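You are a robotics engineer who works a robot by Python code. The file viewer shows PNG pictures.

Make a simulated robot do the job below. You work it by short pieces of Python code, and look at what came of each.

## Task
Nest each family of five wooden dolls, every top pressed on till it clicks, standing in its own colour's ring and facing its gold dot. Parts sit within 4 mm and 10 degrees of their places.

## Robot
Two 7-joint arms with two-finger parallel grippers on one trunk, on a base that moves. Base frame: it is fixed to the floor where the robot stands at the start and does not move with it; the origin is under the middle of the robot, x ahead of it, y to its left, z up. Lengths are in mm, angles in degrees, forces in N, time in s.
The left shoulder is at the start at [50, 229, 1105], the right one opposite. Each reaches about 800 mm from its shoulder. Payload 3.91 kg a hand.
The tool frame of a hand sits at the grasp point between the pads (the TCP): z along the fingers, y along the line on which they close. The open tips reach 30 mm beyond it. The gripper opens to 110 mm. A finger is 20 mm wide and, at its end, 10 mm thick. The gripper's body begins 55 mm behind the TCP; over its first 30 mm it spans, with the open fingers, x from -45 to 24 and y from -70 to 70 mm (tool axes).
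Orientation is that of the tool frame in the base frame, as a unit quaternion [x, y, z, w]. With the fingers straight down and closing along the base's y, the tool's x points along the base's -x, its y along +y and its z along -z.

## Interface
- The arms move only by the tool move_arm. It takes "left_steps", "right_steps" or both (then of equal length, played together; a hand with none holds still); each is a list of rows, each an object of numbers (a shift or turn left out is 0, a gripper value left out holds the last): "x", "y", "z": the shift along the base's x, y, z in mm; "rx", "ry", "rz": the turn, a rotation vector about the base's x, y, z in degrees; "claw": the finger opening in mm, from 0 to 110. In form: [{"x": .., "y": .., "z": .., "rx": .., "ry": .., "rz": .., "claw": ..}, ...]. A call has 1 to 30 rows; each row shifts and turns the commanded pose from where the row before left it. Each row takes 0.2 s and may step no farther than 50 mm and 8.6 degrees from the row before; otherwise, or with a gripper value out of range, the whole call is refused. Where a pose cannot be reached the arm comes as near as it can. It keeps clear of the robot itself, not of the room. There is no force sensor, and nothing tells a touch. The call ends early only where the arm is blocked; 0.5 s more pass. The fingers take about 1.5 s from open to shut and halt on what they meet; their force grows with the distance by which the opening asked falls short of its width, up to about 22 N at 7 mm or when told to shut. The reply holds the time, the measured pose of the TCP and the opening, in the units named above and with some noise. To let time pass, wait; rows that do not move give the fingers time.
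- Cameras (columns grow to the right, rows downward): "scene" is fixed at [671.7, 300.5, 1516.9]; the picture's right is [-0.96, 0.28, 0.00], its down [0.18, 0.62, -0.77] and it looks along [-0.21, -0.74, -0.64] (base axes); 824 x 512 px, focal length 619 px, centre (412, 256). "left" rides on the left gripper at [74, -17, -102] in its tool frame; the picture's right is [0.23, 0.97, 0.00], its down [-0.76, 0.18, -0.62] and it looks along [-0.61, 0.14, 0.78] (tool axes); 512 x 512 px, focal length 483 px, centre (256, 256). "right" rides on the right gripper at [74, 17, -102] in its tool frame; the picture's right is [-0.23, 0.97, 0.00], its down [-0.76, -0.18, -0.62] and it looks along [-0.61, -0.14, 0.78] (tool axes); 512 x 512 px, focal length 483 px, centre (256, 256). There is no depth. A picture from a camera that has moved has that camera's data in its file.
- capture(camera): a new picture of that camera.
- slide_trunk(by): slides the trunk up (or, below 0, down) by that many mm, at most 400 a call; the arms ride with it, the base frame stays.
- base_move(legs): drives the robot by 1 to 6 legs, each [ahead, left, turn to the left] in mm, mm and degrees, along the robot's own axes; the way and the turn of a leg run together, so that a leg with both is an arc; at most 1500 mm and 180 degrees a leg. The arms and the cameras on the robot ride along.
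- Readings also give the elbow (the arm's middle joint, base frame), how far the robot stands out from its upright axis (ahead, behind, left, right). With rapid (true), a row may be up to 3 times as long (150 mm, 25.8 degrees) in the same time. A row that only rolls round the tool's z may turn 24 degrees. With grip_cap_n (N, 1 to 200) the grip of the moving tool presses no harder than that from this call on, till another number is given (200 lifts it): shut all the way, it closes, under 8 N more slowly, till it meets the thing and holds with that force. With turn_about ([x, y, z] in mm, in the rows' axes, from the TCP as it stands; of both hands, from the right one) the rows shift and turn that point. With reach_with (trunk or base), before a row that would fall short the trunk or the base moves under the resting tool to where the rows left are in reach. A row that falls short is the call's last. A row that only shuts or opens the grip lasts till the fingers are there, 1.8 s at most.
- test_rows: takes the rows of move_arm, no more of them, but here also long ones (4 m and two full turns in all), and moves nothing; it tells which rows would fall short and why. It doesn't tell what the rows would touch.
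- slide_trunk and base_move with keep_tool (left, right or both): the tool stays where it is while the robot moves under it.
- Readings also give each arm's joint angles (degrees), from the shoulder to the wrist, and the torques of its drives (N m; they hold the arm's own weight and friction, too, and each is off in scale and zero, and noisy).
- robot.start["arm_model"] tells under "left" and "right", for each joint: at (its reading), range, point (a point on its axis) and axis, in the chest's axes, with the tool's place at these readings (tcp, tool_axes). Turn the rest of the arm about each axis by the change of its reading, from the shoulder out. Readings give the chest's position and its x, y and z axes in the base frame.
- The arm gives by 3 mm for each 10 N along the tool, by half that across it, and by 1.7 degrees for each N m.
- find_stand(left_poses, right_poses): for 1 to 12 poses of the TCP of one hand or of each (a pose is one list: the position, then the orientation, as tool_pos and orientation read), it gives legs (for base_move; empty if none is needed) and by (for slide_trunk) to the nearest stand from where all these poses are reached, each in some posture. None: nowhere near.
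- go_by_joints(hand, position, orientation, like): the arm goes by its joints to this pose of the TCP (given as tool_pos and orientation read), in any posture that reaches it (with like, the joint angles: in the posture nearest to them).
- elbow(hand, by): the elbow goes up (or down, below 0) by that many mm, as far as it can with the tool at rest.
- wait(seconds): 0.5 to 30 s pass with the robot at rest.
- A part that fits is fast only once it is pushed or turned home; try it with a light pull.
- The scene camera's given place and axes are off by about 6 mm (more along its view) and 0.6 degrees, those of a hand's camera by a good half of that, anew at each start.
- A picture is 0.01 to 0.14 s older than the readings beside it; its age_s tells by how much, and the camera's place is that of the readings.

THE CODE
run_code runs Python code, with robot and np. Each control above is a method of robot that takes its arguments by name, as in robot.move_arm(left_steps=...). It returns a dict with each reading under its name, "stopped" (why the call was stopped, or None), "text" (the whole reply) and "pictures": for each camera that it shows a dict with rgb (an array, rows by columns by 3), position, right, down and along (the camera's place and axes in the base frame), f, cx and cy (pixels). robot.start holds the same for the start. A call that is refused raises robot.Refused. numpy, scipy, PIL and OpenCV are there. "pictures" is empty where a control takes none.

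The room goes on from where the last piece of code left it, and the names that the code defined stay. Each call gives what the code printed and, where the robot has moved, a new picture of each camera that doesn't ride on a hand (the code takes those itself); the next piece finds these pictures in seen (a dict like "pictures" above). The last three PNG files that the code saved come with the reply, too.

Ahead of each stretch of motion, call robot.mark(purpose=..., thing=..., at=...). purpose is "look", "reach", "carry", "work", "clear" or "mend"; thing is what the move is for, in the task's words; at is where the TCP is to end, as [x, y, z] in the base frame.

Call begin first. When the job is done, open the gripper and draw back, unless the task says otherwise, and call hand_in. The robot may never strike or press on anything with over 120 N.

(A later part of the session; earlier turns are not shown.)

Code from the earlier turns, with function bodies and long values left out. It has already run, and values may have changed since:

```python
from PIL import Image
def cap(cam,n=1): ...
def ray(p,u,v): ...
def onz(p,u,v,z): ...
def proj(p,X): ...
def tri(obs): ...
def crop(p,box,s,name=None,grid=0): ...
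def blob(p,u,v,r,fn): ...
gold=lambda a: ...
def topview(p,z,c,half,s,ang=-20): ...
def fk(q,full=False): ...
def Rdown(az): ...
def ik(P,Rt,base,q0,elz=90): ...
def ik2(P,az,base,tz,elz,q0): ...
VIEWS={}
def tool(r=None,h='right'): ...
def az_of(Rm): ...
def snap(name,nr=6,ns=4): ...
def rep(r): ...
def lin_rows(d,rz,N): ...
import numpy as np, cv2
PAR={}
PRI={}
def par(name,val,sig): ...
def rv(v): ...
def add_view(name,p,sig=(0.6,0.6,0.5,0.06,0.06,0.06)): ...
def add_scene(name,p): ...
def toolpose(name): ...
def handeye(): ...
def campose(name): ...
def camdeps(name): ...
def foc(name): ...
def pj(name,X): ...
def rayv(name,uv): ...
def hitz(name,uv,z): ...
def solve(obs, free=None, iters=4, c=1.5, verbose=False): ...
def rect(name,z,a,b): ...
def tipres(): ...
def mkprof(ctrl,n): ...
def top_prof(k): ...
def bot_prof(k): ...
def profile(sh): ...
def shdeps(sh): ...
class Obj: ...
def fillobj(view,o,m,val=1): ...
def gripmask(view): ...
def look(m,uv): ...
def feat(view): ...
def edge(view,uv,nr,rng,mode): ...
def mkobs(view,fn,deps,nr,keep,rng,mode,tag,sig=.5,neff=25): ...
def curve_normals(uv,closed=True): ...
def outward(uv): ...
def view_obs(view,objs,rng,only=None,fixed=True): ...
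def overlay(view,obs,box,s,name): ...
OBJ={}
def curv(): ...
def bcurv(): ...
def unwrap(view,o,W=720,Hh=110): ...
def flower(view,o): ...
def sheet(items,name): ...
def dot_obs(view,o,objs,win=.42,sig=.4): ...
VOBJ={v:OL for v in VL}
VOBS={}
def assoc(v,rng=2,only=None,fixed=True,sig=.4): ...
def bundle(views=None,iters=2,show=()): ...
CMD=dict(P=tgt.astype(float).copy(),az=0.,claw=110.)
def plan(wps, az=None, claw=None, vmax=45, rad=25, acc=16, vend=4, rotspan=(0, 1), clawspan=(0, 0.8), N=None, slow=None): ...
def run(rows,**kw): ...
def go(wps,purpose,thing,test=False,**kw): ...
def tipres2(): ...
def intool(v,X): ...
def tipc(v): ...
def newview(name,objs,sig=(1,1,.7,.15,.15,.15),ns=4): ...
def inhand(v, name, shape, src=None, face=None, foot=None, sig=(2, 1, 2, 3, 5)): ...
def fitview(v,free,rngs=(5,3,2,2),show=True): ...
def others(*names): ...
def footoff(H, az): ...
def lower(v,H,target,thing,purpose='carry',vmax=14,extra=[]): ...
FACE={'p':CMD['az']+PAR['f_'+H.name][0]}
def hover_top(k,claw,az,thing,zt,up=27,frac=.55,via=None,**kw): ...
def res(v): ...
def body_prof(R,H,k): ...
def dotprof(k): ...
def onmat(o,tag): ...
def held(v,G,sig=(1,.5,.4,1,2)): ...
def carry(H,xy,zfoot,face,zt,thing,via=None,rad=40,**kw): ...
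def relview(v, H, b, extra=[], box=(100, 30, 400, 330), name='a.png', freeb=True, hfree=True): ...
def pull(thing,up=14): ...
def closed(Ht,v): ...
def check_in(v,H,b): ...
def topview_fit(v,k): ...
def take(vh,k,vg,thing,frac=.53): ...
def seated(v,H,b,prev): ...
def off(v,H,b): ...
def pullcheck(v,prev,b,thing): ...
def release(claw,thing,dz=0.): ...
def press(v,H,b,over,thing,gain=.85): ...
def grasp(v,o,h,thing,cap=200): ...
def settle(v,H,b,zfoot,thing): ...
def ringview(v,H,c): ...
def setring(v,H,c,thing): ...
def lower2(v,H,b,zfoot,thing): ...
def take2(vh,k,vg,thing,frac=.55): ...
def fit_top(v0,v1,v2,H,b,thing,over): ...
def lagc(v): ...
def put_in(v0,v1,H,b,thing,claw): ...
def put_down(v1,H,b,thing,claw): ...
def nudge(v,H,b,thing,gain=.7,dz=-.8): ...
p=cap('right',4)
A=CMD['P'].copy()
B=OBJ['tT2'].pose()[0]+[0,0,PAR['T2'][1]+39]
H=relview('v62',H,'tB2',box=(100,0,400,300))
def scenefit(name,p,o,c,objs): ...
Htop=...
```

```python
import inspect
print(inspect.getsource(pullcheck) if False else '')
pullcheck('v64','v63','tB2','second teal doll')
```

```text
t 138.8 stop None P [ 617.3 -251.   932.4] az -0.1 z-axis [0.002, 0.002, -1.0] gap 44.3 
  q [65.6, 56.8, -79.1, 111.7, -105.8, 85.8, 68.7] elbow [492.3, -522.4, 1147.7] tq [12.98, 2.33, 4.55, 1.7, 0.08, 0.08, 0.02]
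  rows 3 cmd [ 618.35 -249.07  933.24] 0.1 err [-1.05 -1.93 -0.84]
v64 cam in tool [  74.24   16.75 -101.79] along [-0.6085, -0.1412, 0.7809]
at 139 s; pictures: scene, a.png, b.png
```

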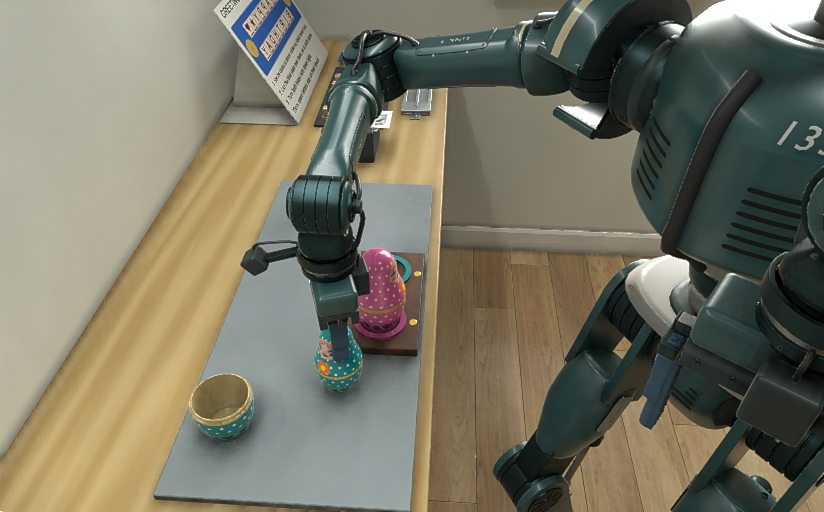

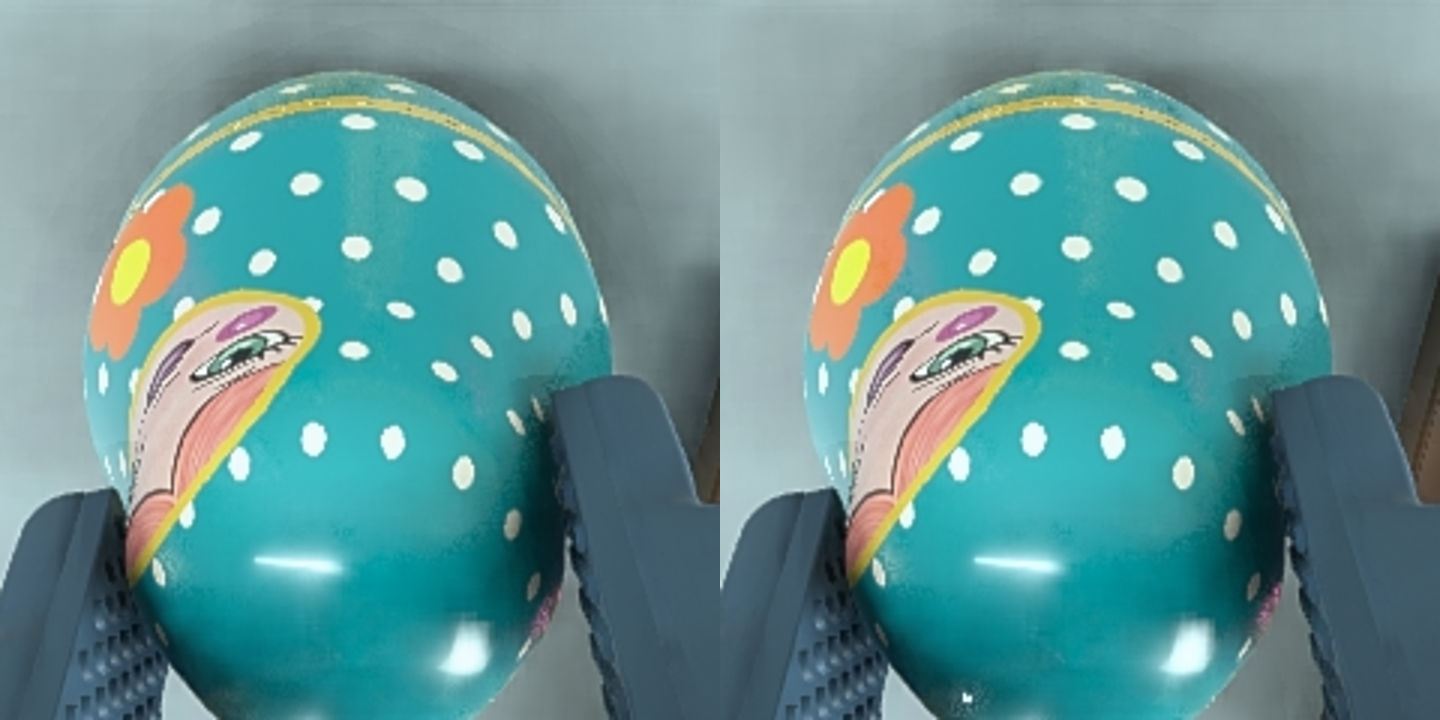

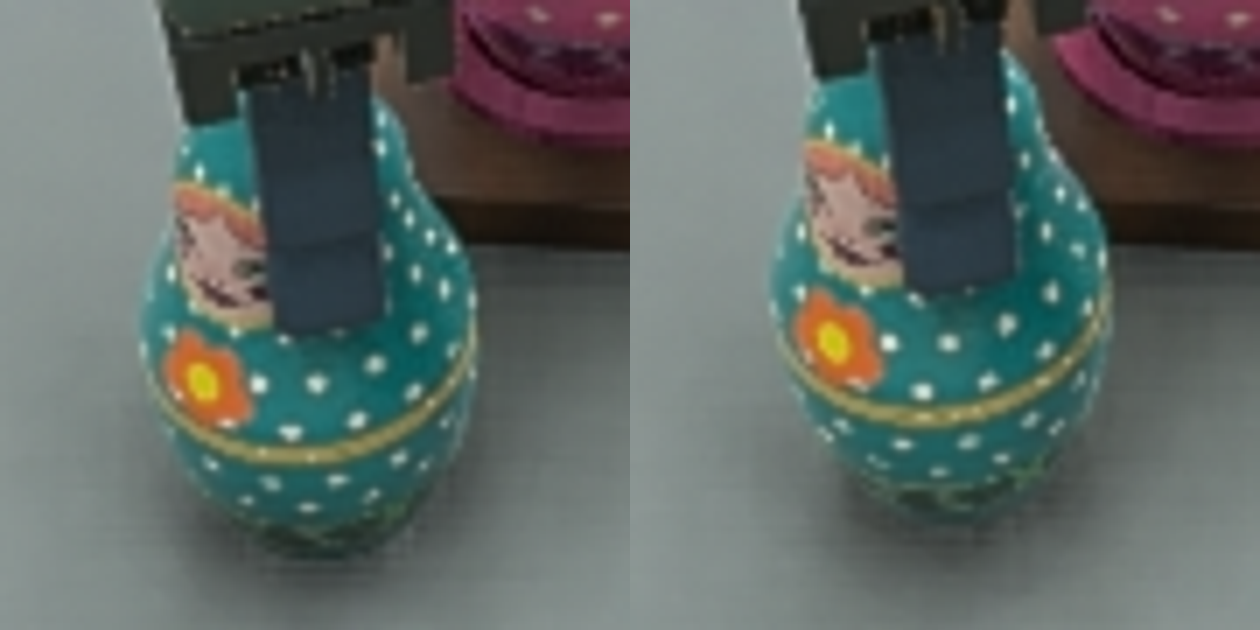

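```python
H=closed(Htop,'v63'); del OBJ['tB2']
print(PAR['o_tB1'],PAR['f_tT1'])
carry(H,PAR['o_tB1']+[.4,1.4],70,PAR['f_tT1'][0],88,'second teal doll',rad=30)
H=relview('v65',H,'tB1',box=(100,0,400,300))
```

```text
[ 773.3  -228.51] [76.57]
t 141.0 stop None P [ 773.5 -229.2  991.2] az 36.0 z-axis [-0.0019, -0.0006, -1.0] gap 44.3 
  q [78.3, 38.1, -77.6, 70.7, -100.3, 92.0, 9.9] elbow [548.9, -431.4, 1174.2] tq [18.7, 1.1, 4.56, 0.84, -0.01, -0.19, -0.03]
  rows 9 cmd [ 772.54 -227.45  991.98] 35.9 err [ 0.96 -1.75 -0.78]
v65 cam in tool [  73.05   16.69 -100.95] along [-0.6079, -0.141, 0.7813]
pose_v65 [-0.26 -0.66  0.46 -0.09  0.1   0.06] [0.34 0.39 0.29 0.1  0.09 0.1 ]
o_tT2h49 [  1.13   0.42 110.91  -0.29  -0.27] [0.09 0.1  0.17 0.07 0.08]
f_tT2h49 [40.66] [0.12]
o_tB1 [ 773.24 -228.81] [0.19 0.25]
[('tB1:sil', 38, 0.1), ('tB1:rim', 36, 0.1), ('tB1:floor', 19, 0.11), ('tT2h49:sil', 90, 0.31), ('mat0', 13, 0.16), ('mat1', 5, 0.15), ('mat2', 6, 0.07), ('tT2h49:dots', 22, 0.1)]
foot-bottom [ 0.19 -1.23 69.27] tilt [0.28 0.54] face 76.7
at 141 s; pictures: scene, a.png
```

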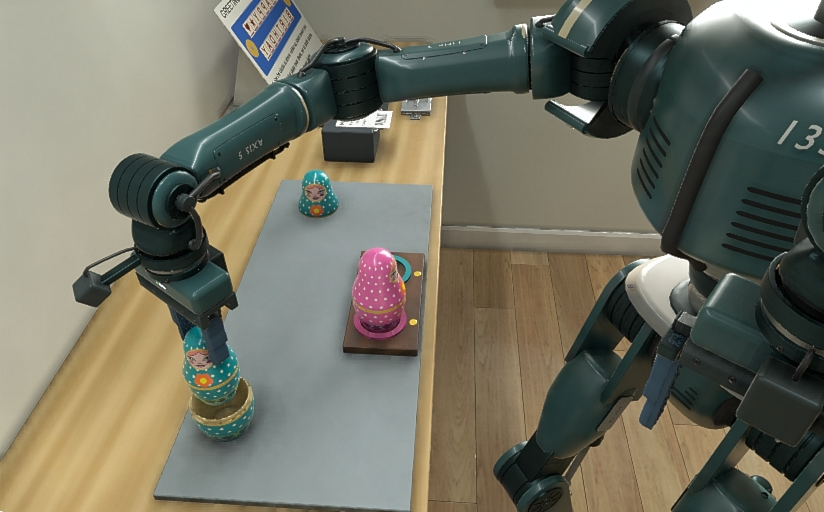

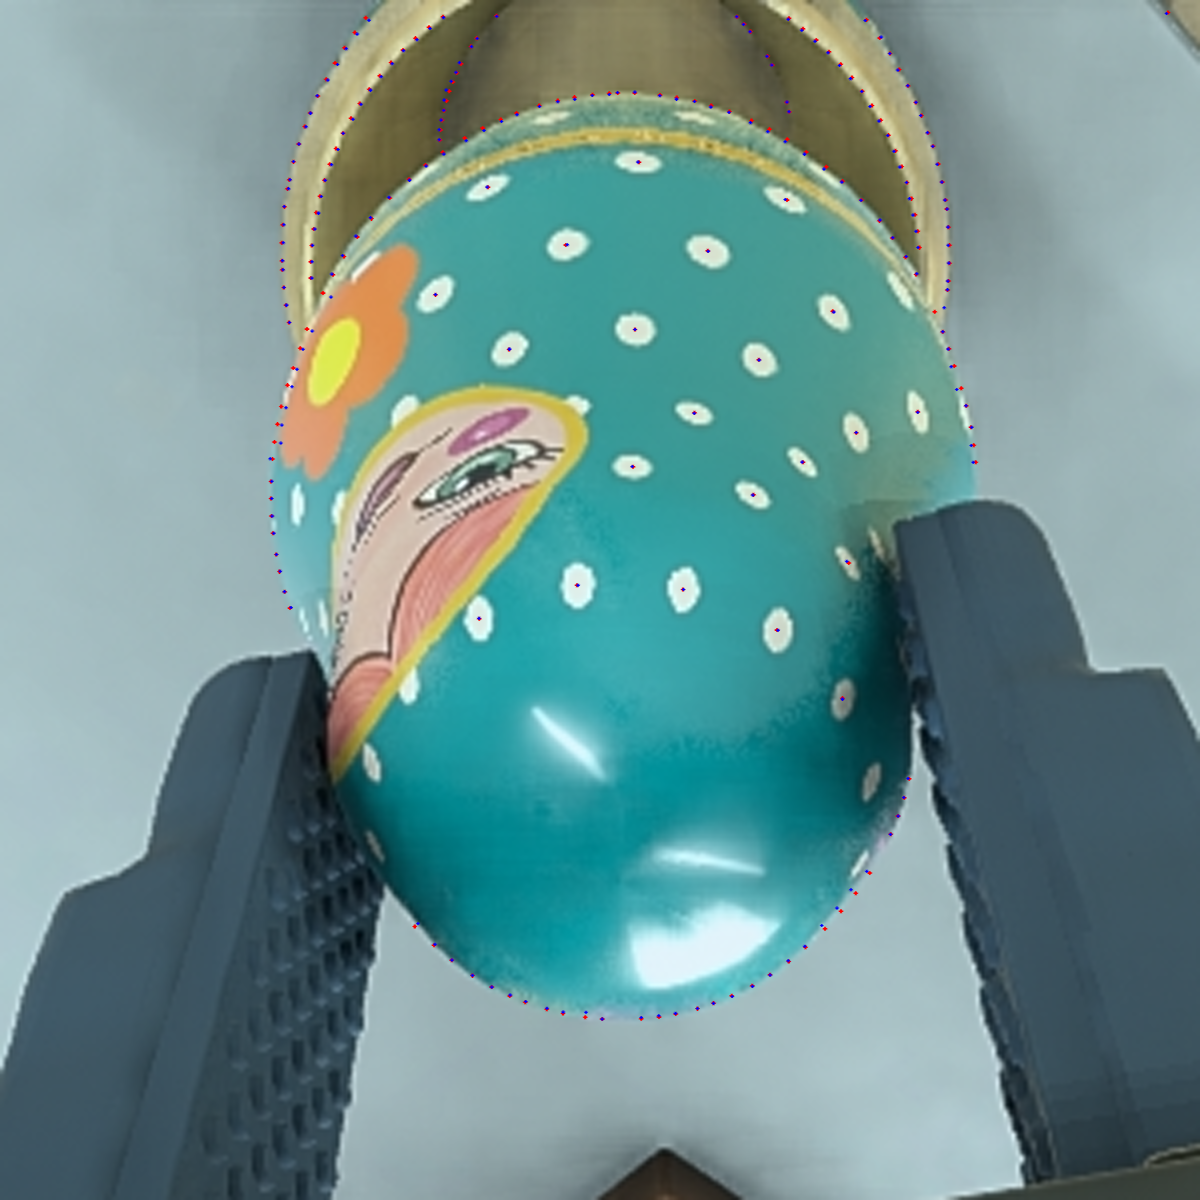

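```python
lower2('v65',H,'tB1',4.8,'second teal doll'); check_in('v66',H,'tB1')
```

```text
shift [ -0.08   0.38 -64.7 ]
t 142.5 stop None P [ 773.9 -227.6  925.6] az 36.0 z-axis [-0.0019, -0.0006, -1.0] gap 44.3 
  q [72.5, 36.3, -79.4, 67.0, -102.9, 84.8, 8.5] elbow [547.5, -425.0, 1149.3] tq [18.03, 2.12, 4.26, 1.7, -0.01, -0.17, 0.02]
  rows 6 cmd [ 772.45 -227.07  927.28] 35.9 err [ 1.45 -0.53 -1.68]
v66 cam in tool [  72.75   17.09 -102.05] along [-0.6084, -0.1425, 0.7808]
foot-bottom [ 0.87 -0.11  3.84]
at 142 s; pictures: scene, a.png
```

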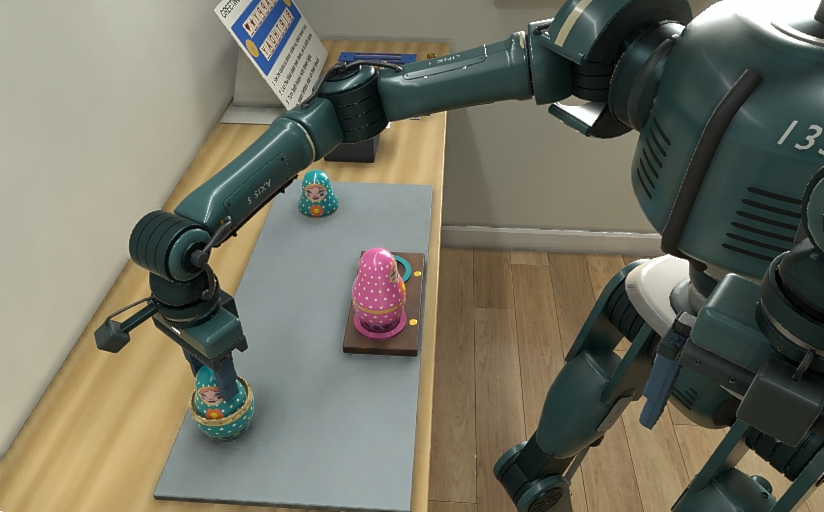

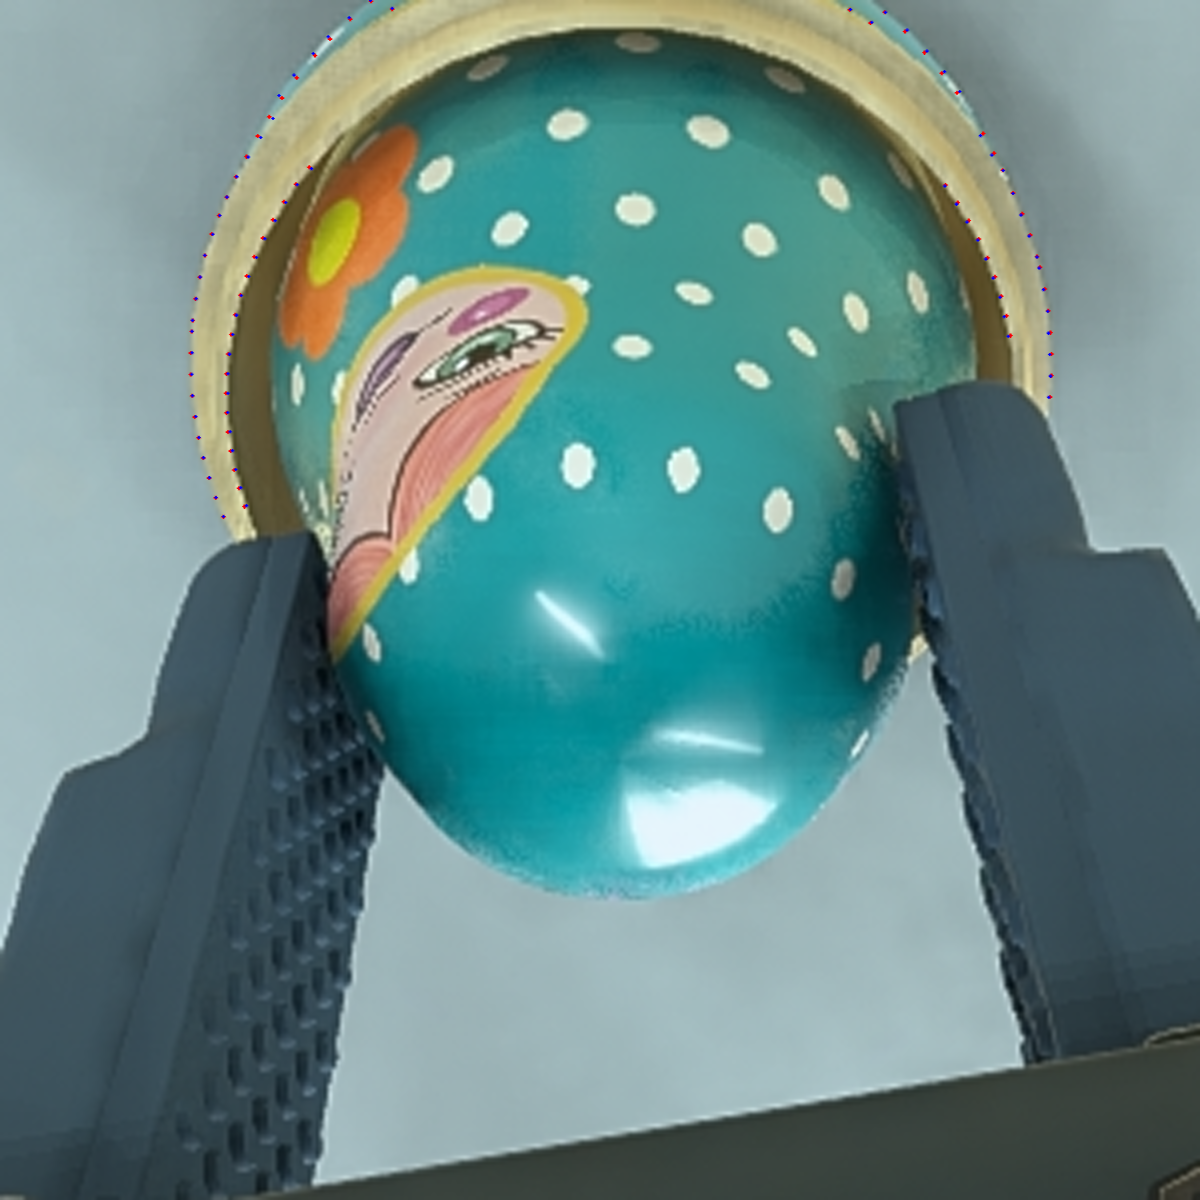

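```python
put_down('v66',H,'tB1','second teal doll',58)
print(FACE, PAR['o_tT1'])
hover_top('tT1',72,20,'top of the largest teal doll',988,slow=(12,9)); topview_fit('v67','tT1')
```

```text
t 143.0 stop None P [ 773.9 -227.8  925.6] az 36.0 z-axis [-0.0019, -0.0006, -1.0] gap 58.1 
  q [72.5, 36.3, -79.4, 67.0, -102.9, 84.8, 8.4] elbow [547.5, -425.0, 1149.3] tq [18.22, 1.25, 4.15, 1.18, 0.01, -0.06, 0.0]
  rows 1 cmd [ 772.45 -227.07  927.28] 35.9 err [ 1.45 -0.73 -1.68]
{'p': np.float64(-135.36046641612734), 't': np.float64(76.60671226538467)} [ 580.53 -686.97]
t 146.8 stop None P [ 580.8 -686.7  926.7] az 20.3 z-axis [0.0013, 0.0043, -1.0] gap 72.2 
  q [63.5, 99.7, -90.3, 79.4, -79.8, 64.9, -28.3] elbow [311.4, -626.7, 1240.6] tq [3.21, 6.35, 4.12, -1.26, 0.06, -0.18, -0.02]
  rows 17 cmd [ 580.53 -686.97  927.43] 20.0 err [ 0.27  0.27 -0.73]
v67 cam in tool [  72.53   17.59 -102.77] along [-0.607, -0.143, 0.7818]
pose_v67 [-0.05 -0.15 -0.37  0.04 -0.07  0.01] [0.95 0.42 0.19 0.07 0.08 0.09]
o_tT1 [ 580.63 -687.27] [0.95 0.39]
f_tT1 [76.62] [0.14]
[('tT1:sil', 99, 0.32), ('mat3', 29, 0.04), ('tT1:dots', 24, 0.1)]
flower (np.float64(75.3), 236, np.float64(0.998))
at 147 s; pictures: scene, a.png
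```

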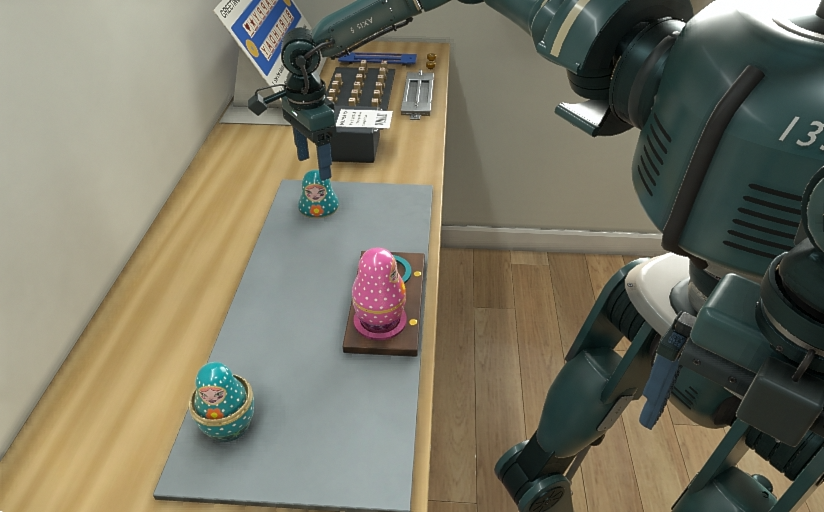

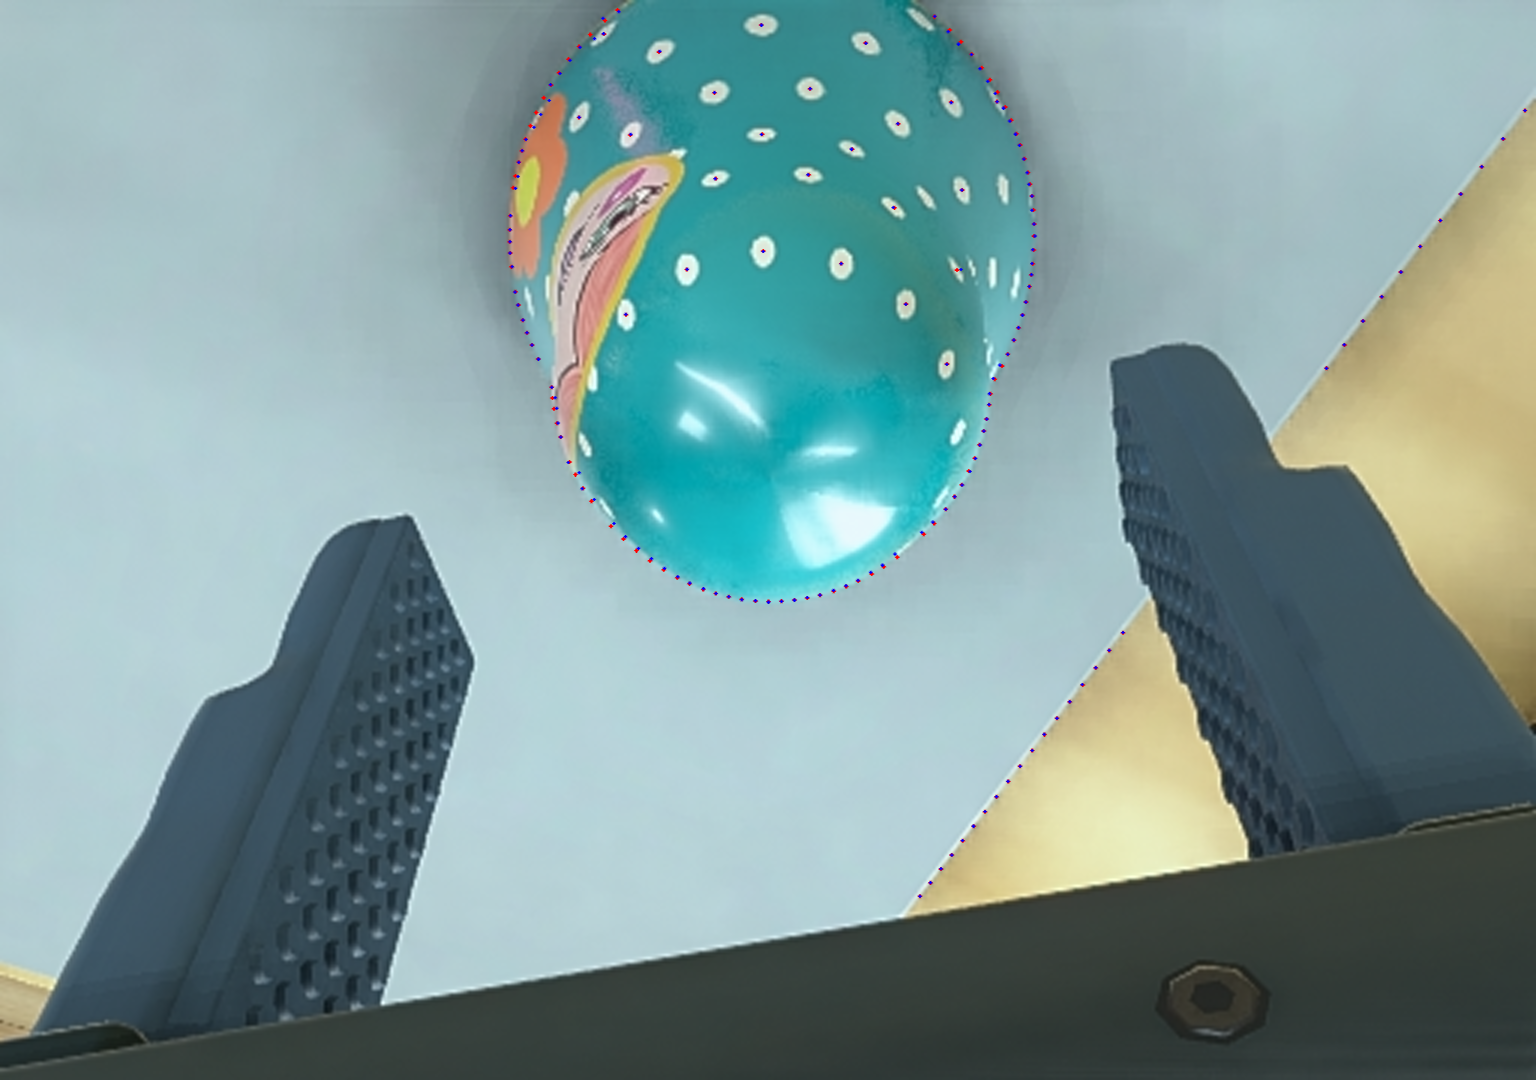

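```python
thing='top of the largest teal doll'
H=take2('v67','tT1','v68',thing,frac=.55)
```

```text
shift [  0.2    0.43 -43.35]
t 149.2 stop None P [ 580.  -687.6  881.1] az 20.1 z-axis [0.0, 0.0, -1.0] gap 53.6 
  q [59.9, 95.5, -94.7, 75.4, -77.0, 57.5, -29.8] elbow [330.2, -627.2, 1229.7] tq [3.83, 7.23, 3.56, -1.29, 0.0, -0.09, 0.02]
  rows 7 cmd [ 580.73 -686.54  884.08] 20.0 err [-0.73 -1.06 -2.98]
v68 cam in tool [  74.27   18.52 -103.9 ] along [-0.6061, -0.1416, 0.7827]
pose_v68 [-0.22 -0.21  0.78  0.1   0.1  -0.  ] [0.85 0.37 0.13 0.06 0.07 0.15]
o_tT1g [ 580.92 -688.12] [0.85 0.36]
f_tT1g [76.53] [0.17]
[('tT1g:sil', 88, 0.42), ('mat3', 7, 0.03), ('tT1g:dots', 27, 0.18)]
foot in tool [ 0.84  0.07 71.79]
at 149 s; pictures: scene, b.png
```

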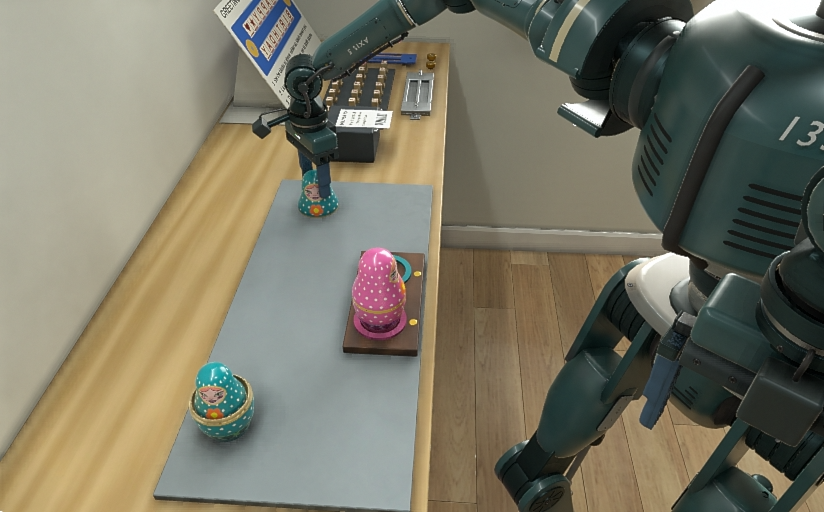

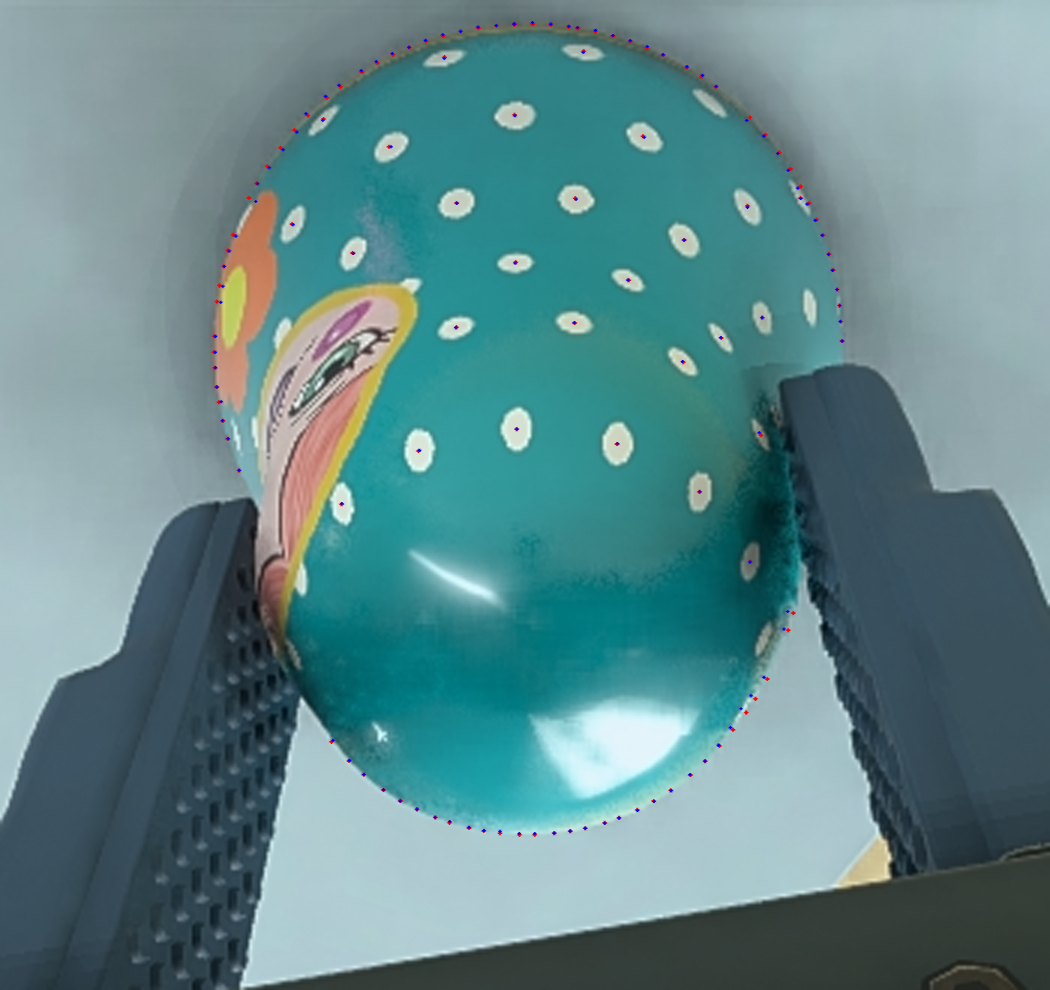

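```python
carry(H,PAR['o_tB1']+[.4,1.4],68,FACE['t'],148,thing,rad=40)
H=relview('v69',H,'tB1'); print(off('v69',H,'tB1'))
```

```text
t 153.6 stop None P [ 771.5 -227.7  951.4] az 20.1 z-axis [0.0, 0.0, -1.0] gap 53.6 
  q [73.3, 37.1, -76.0, 69.4, -103.7, 88.7, 25.0] elbow [546.2, -428.6, 1152.7] tq [17.85, 2.15, 4.18, 1.73, -0.02, -0.15, 0.04]
  rows 20 cmd [ 772.82 -227.63  950.8 ] 20.2 err [-1.32 -0.07  0.6 ]
v69 cam in tool [  74.32   17.79 -102.1 ] along [-0.6071, -0.1422, 0.7818]
pose_v69 [ 0.12 -0.69  0.36 -0.06  0.02  0.04] [0.53 0.43 0.6  0.13 0.14 0.12]
o_tT1h51 [ 0.9   0.17 71.8  -0.19  0.07] [0.06 0.06 0.14 0.06 0.08]
f_tT1h51 [56.49] [0.09]
o_tB1 [ 773.09 -228.84] [0.5  0.31]
[('tB1:sil', 21, 0.34), ('tT1h51:sil', 87, 0.5), ('mat2', 23, 0.08), ('tT1h51:dots', 28, 0.18)]
foot-bottom [-0.36  0.28 69.02] tilt [-0.09  0.18] face 76.7
0.4576819072134734
at 154 s; pictures: scene, a.png
```

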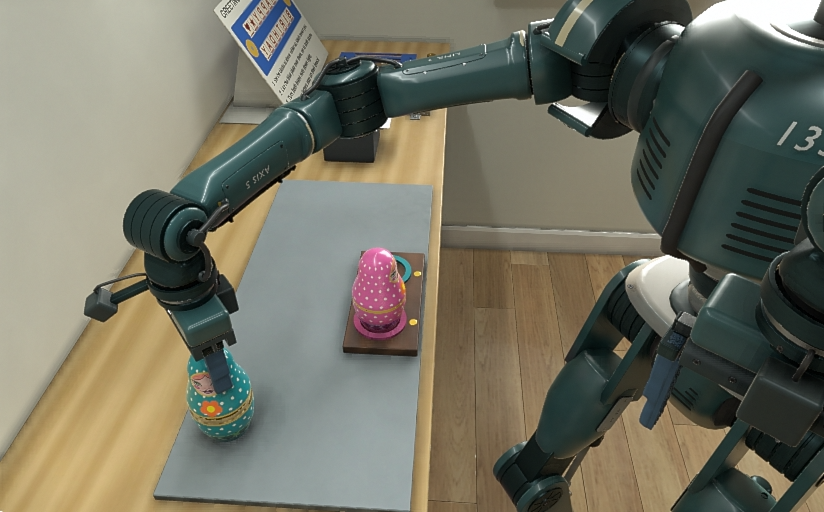

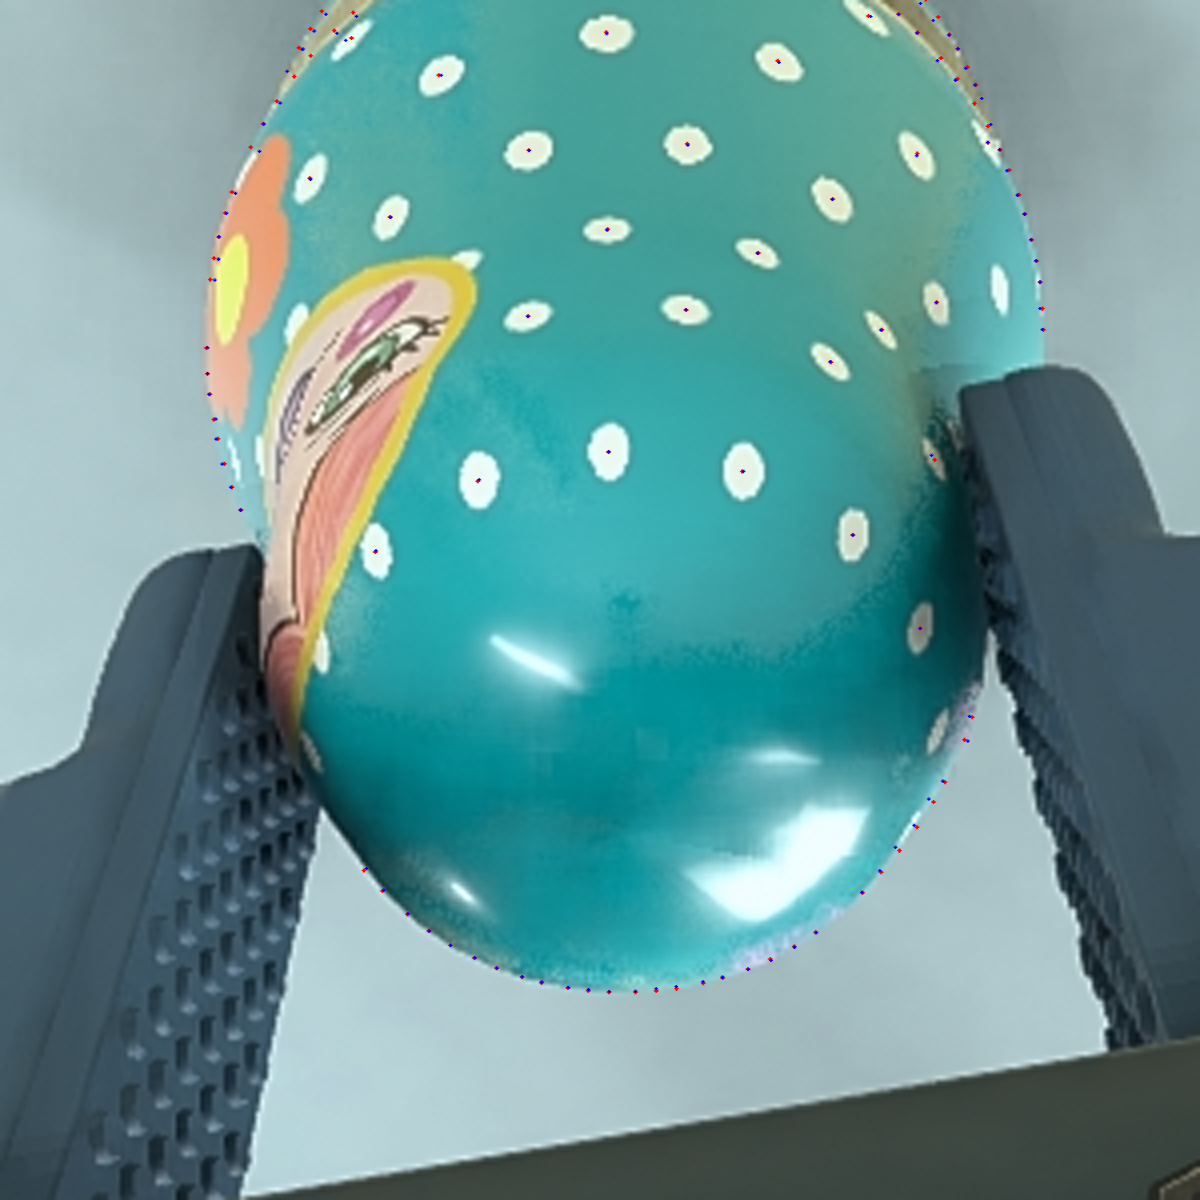

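```python
press('v69',H,'tB1',5.5,thing,gain=.7); Htop=seated('v70',H,'tB1','v69')
```

```text
shift [  0.     0.   -18.78]
t 155.4 stop None P [ 775.1 -227.2  938.8] az 20.3 z-axis [0.0036, 0.0027, -1.0] gap 53.6 
  q [72.1, 36.5, -76.4, 67.9, -104.3, 87.0, 24.3] elbow [547.6, -422.7, 1147.0] tq [10.95, 0.83, 2.0, 0.07, -0.01, -0.94, -0.04]
  rows 8 cmd [ 772.82 -227.63  932.01] 20.2 err [2.28 0.43 6.79]
v70 cam in tool [  72.11   18.26 -101.41] along [-0.606, -0.1419, 0.7827]
in hand [ 0.31  0.05 72.08 -0.09 -0.55] foot-bottom [-0.07 -0.01 54.76] seat 55.73453594895831 tilt [0.28 0.13] face 76.7
at 155 s; pictures: scene, a.png, b.png
```

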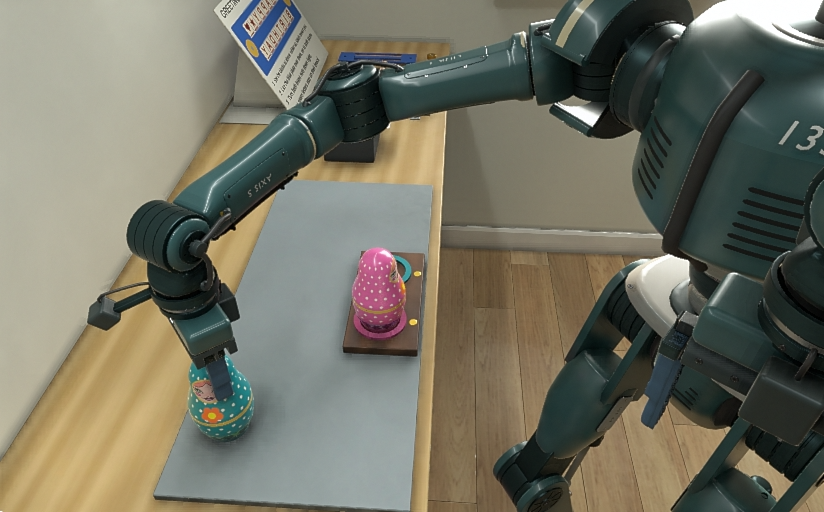

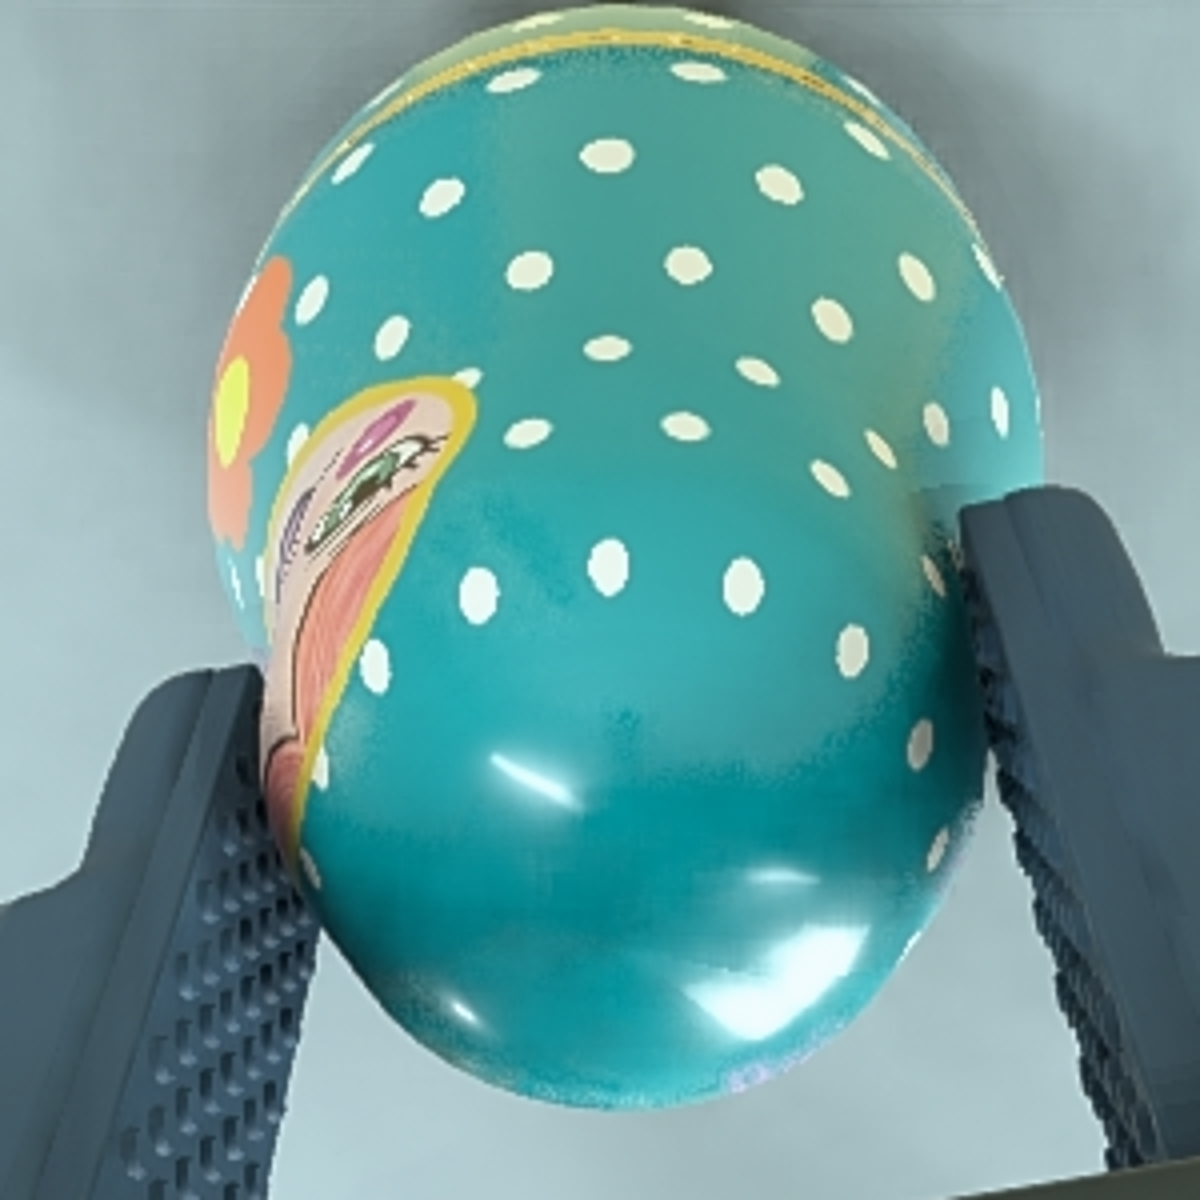

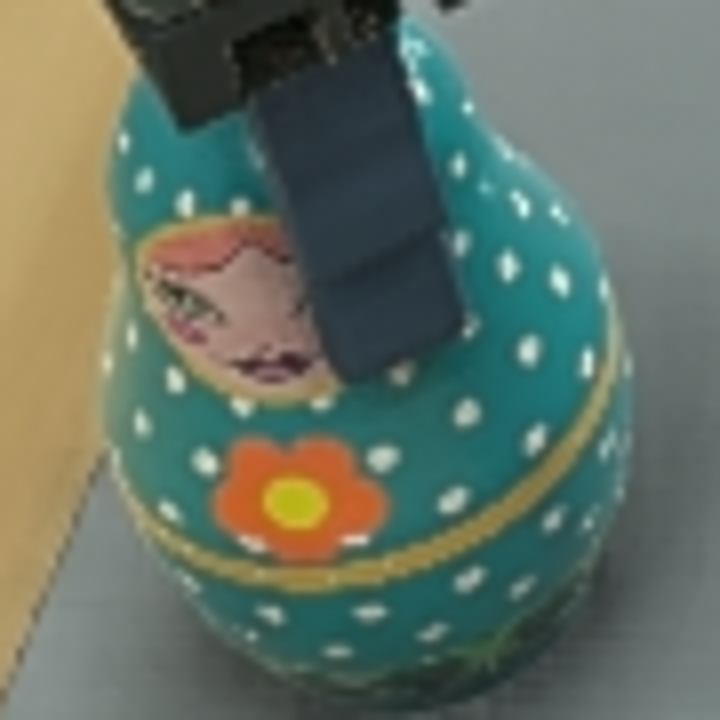

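```python
pullcheck('v71','v70','tB1','largest teal doll')
```

```text
t 156.4 stop None P [ 774.1 -228.3  945.9] az 20.3 z-axis [0.0, 0.0, -1.0] gap 53.6 
  q [72.9, 36.9, -76.1, 68.7, -103.9, 88.1, 24.6] elbow [548.1, -426.7, 1149.2] tq [18.88, 2.0, 4.56, 1.61, 0.07, -0.01, 0.01]
  rows 3 cmd [ 772.82 -227.63  947.01] 20.2 err [ 1.28 -0.67 -1.11]
v71 cam in tool [  73.7    18.39 -102.6 ] along [-0.6069, -0.142, 0.782]
at 156 s; pictures: scene, a.png, b.png
```

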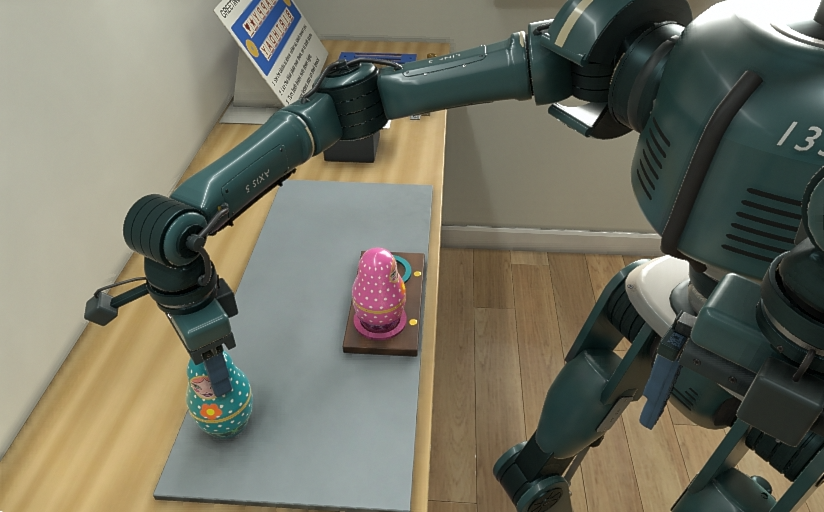

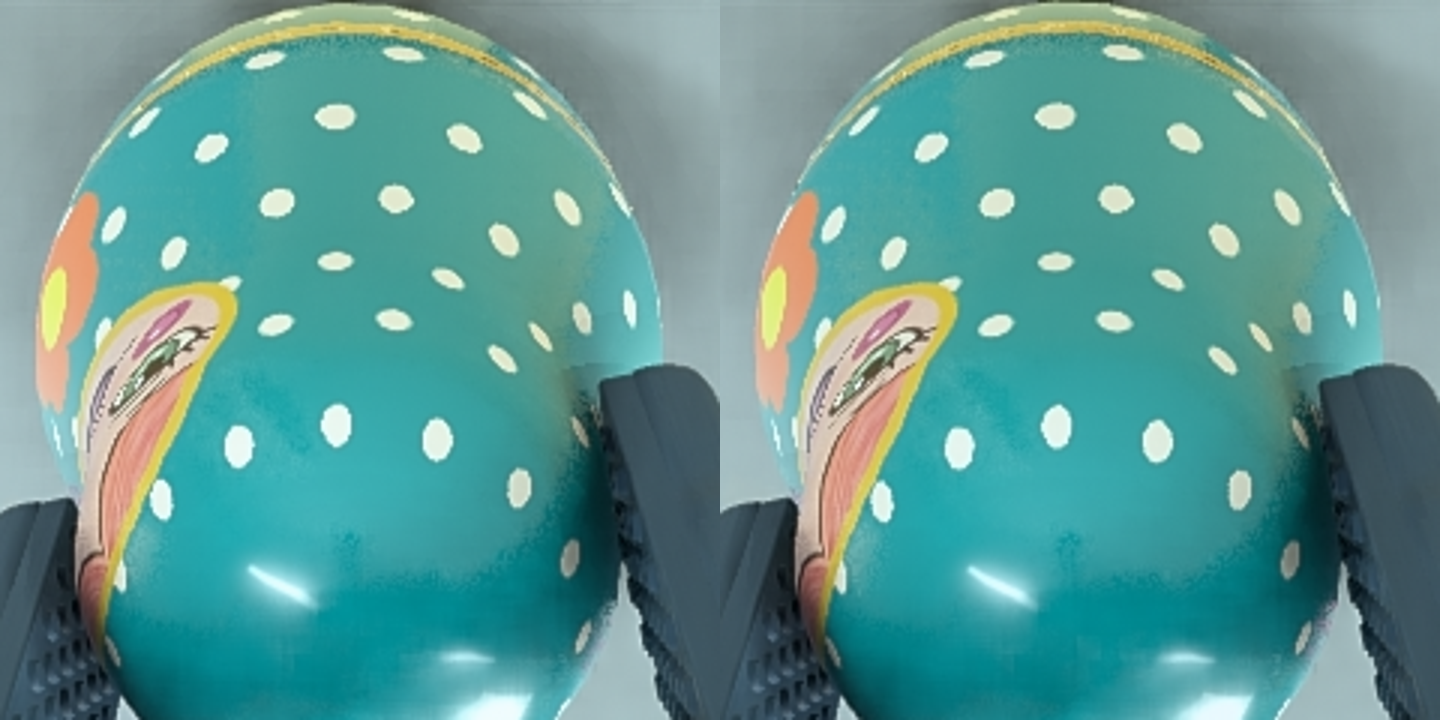

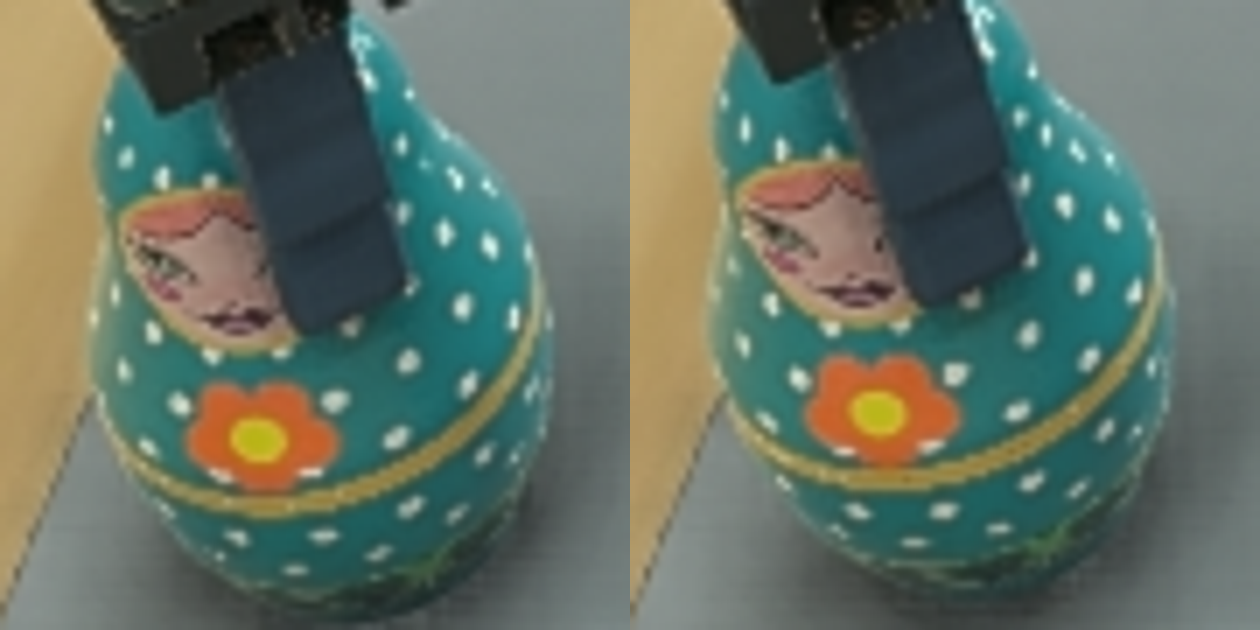

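```python
print(PAR['ringT'],PAR['zb'])
```

```text
[ 503.86 -447.26] [827.]
at 156 s; pictures: none, as the robot has not moved
```

```python
H=closed(Htop,'v70'); del OBJ['tB1']
carry(H,PAR['ringT']+[.4,1.4],30,160.5,48,'teal family',via=[(640,-470)],rad=40,vmax=32)
H=ringview('v72',H,'T')
```

```text
t 160.5 stop None P [ 504.1 -445.6  968.7] az 104.0 z-axis [-0.0009, -0.0044, -1.0] gap 53.6 
  q [59.2, 105.2, -78.9, 133.4, -97.5, 71.3, -59.3] elbow [288.4, -631.8, 1258.3] tq [2.52, 4.92, 3.58, 0.21, -0.02, -0.16, 0.02]
  rows 18 cmd [ 504.07 -445.67  968.82] 104.1 err [ 0.03  0.07 -0.12]
v72 cam in tool [ 72.89  16.7  -99.73] along [-0.6061, -0.1401, 0.7829]
pose_v72 [ 0.37 -0.32  0.39 -0.13  0.03  0.13] [0.31 0.34 0.24 0.13 0.12 0.07]
o_tT1h54 [  0.25   0.05 127.56  -0.03  -0.31] [0.1  0.1  0.13 0.06 0.07]
f_tT1h54 [56.4] [0.09]
[('tT1h54:sil', 80, 0.25), ('ringT1', 7, 0.09), ('dotT', 20, 0.39), ('mat1', 13, 0.09), ('board0', 12, 0.1), ('board1', 20, 0.55), ('board3', 9, 0.42), ('tT1h54:dots', 28, 0.14)]
foot-ring [ 0.55  0.32 13.36] tilt [-0.06  0.64] face 160.5
at 160 s; pictures: scene, a.png, b.png
```

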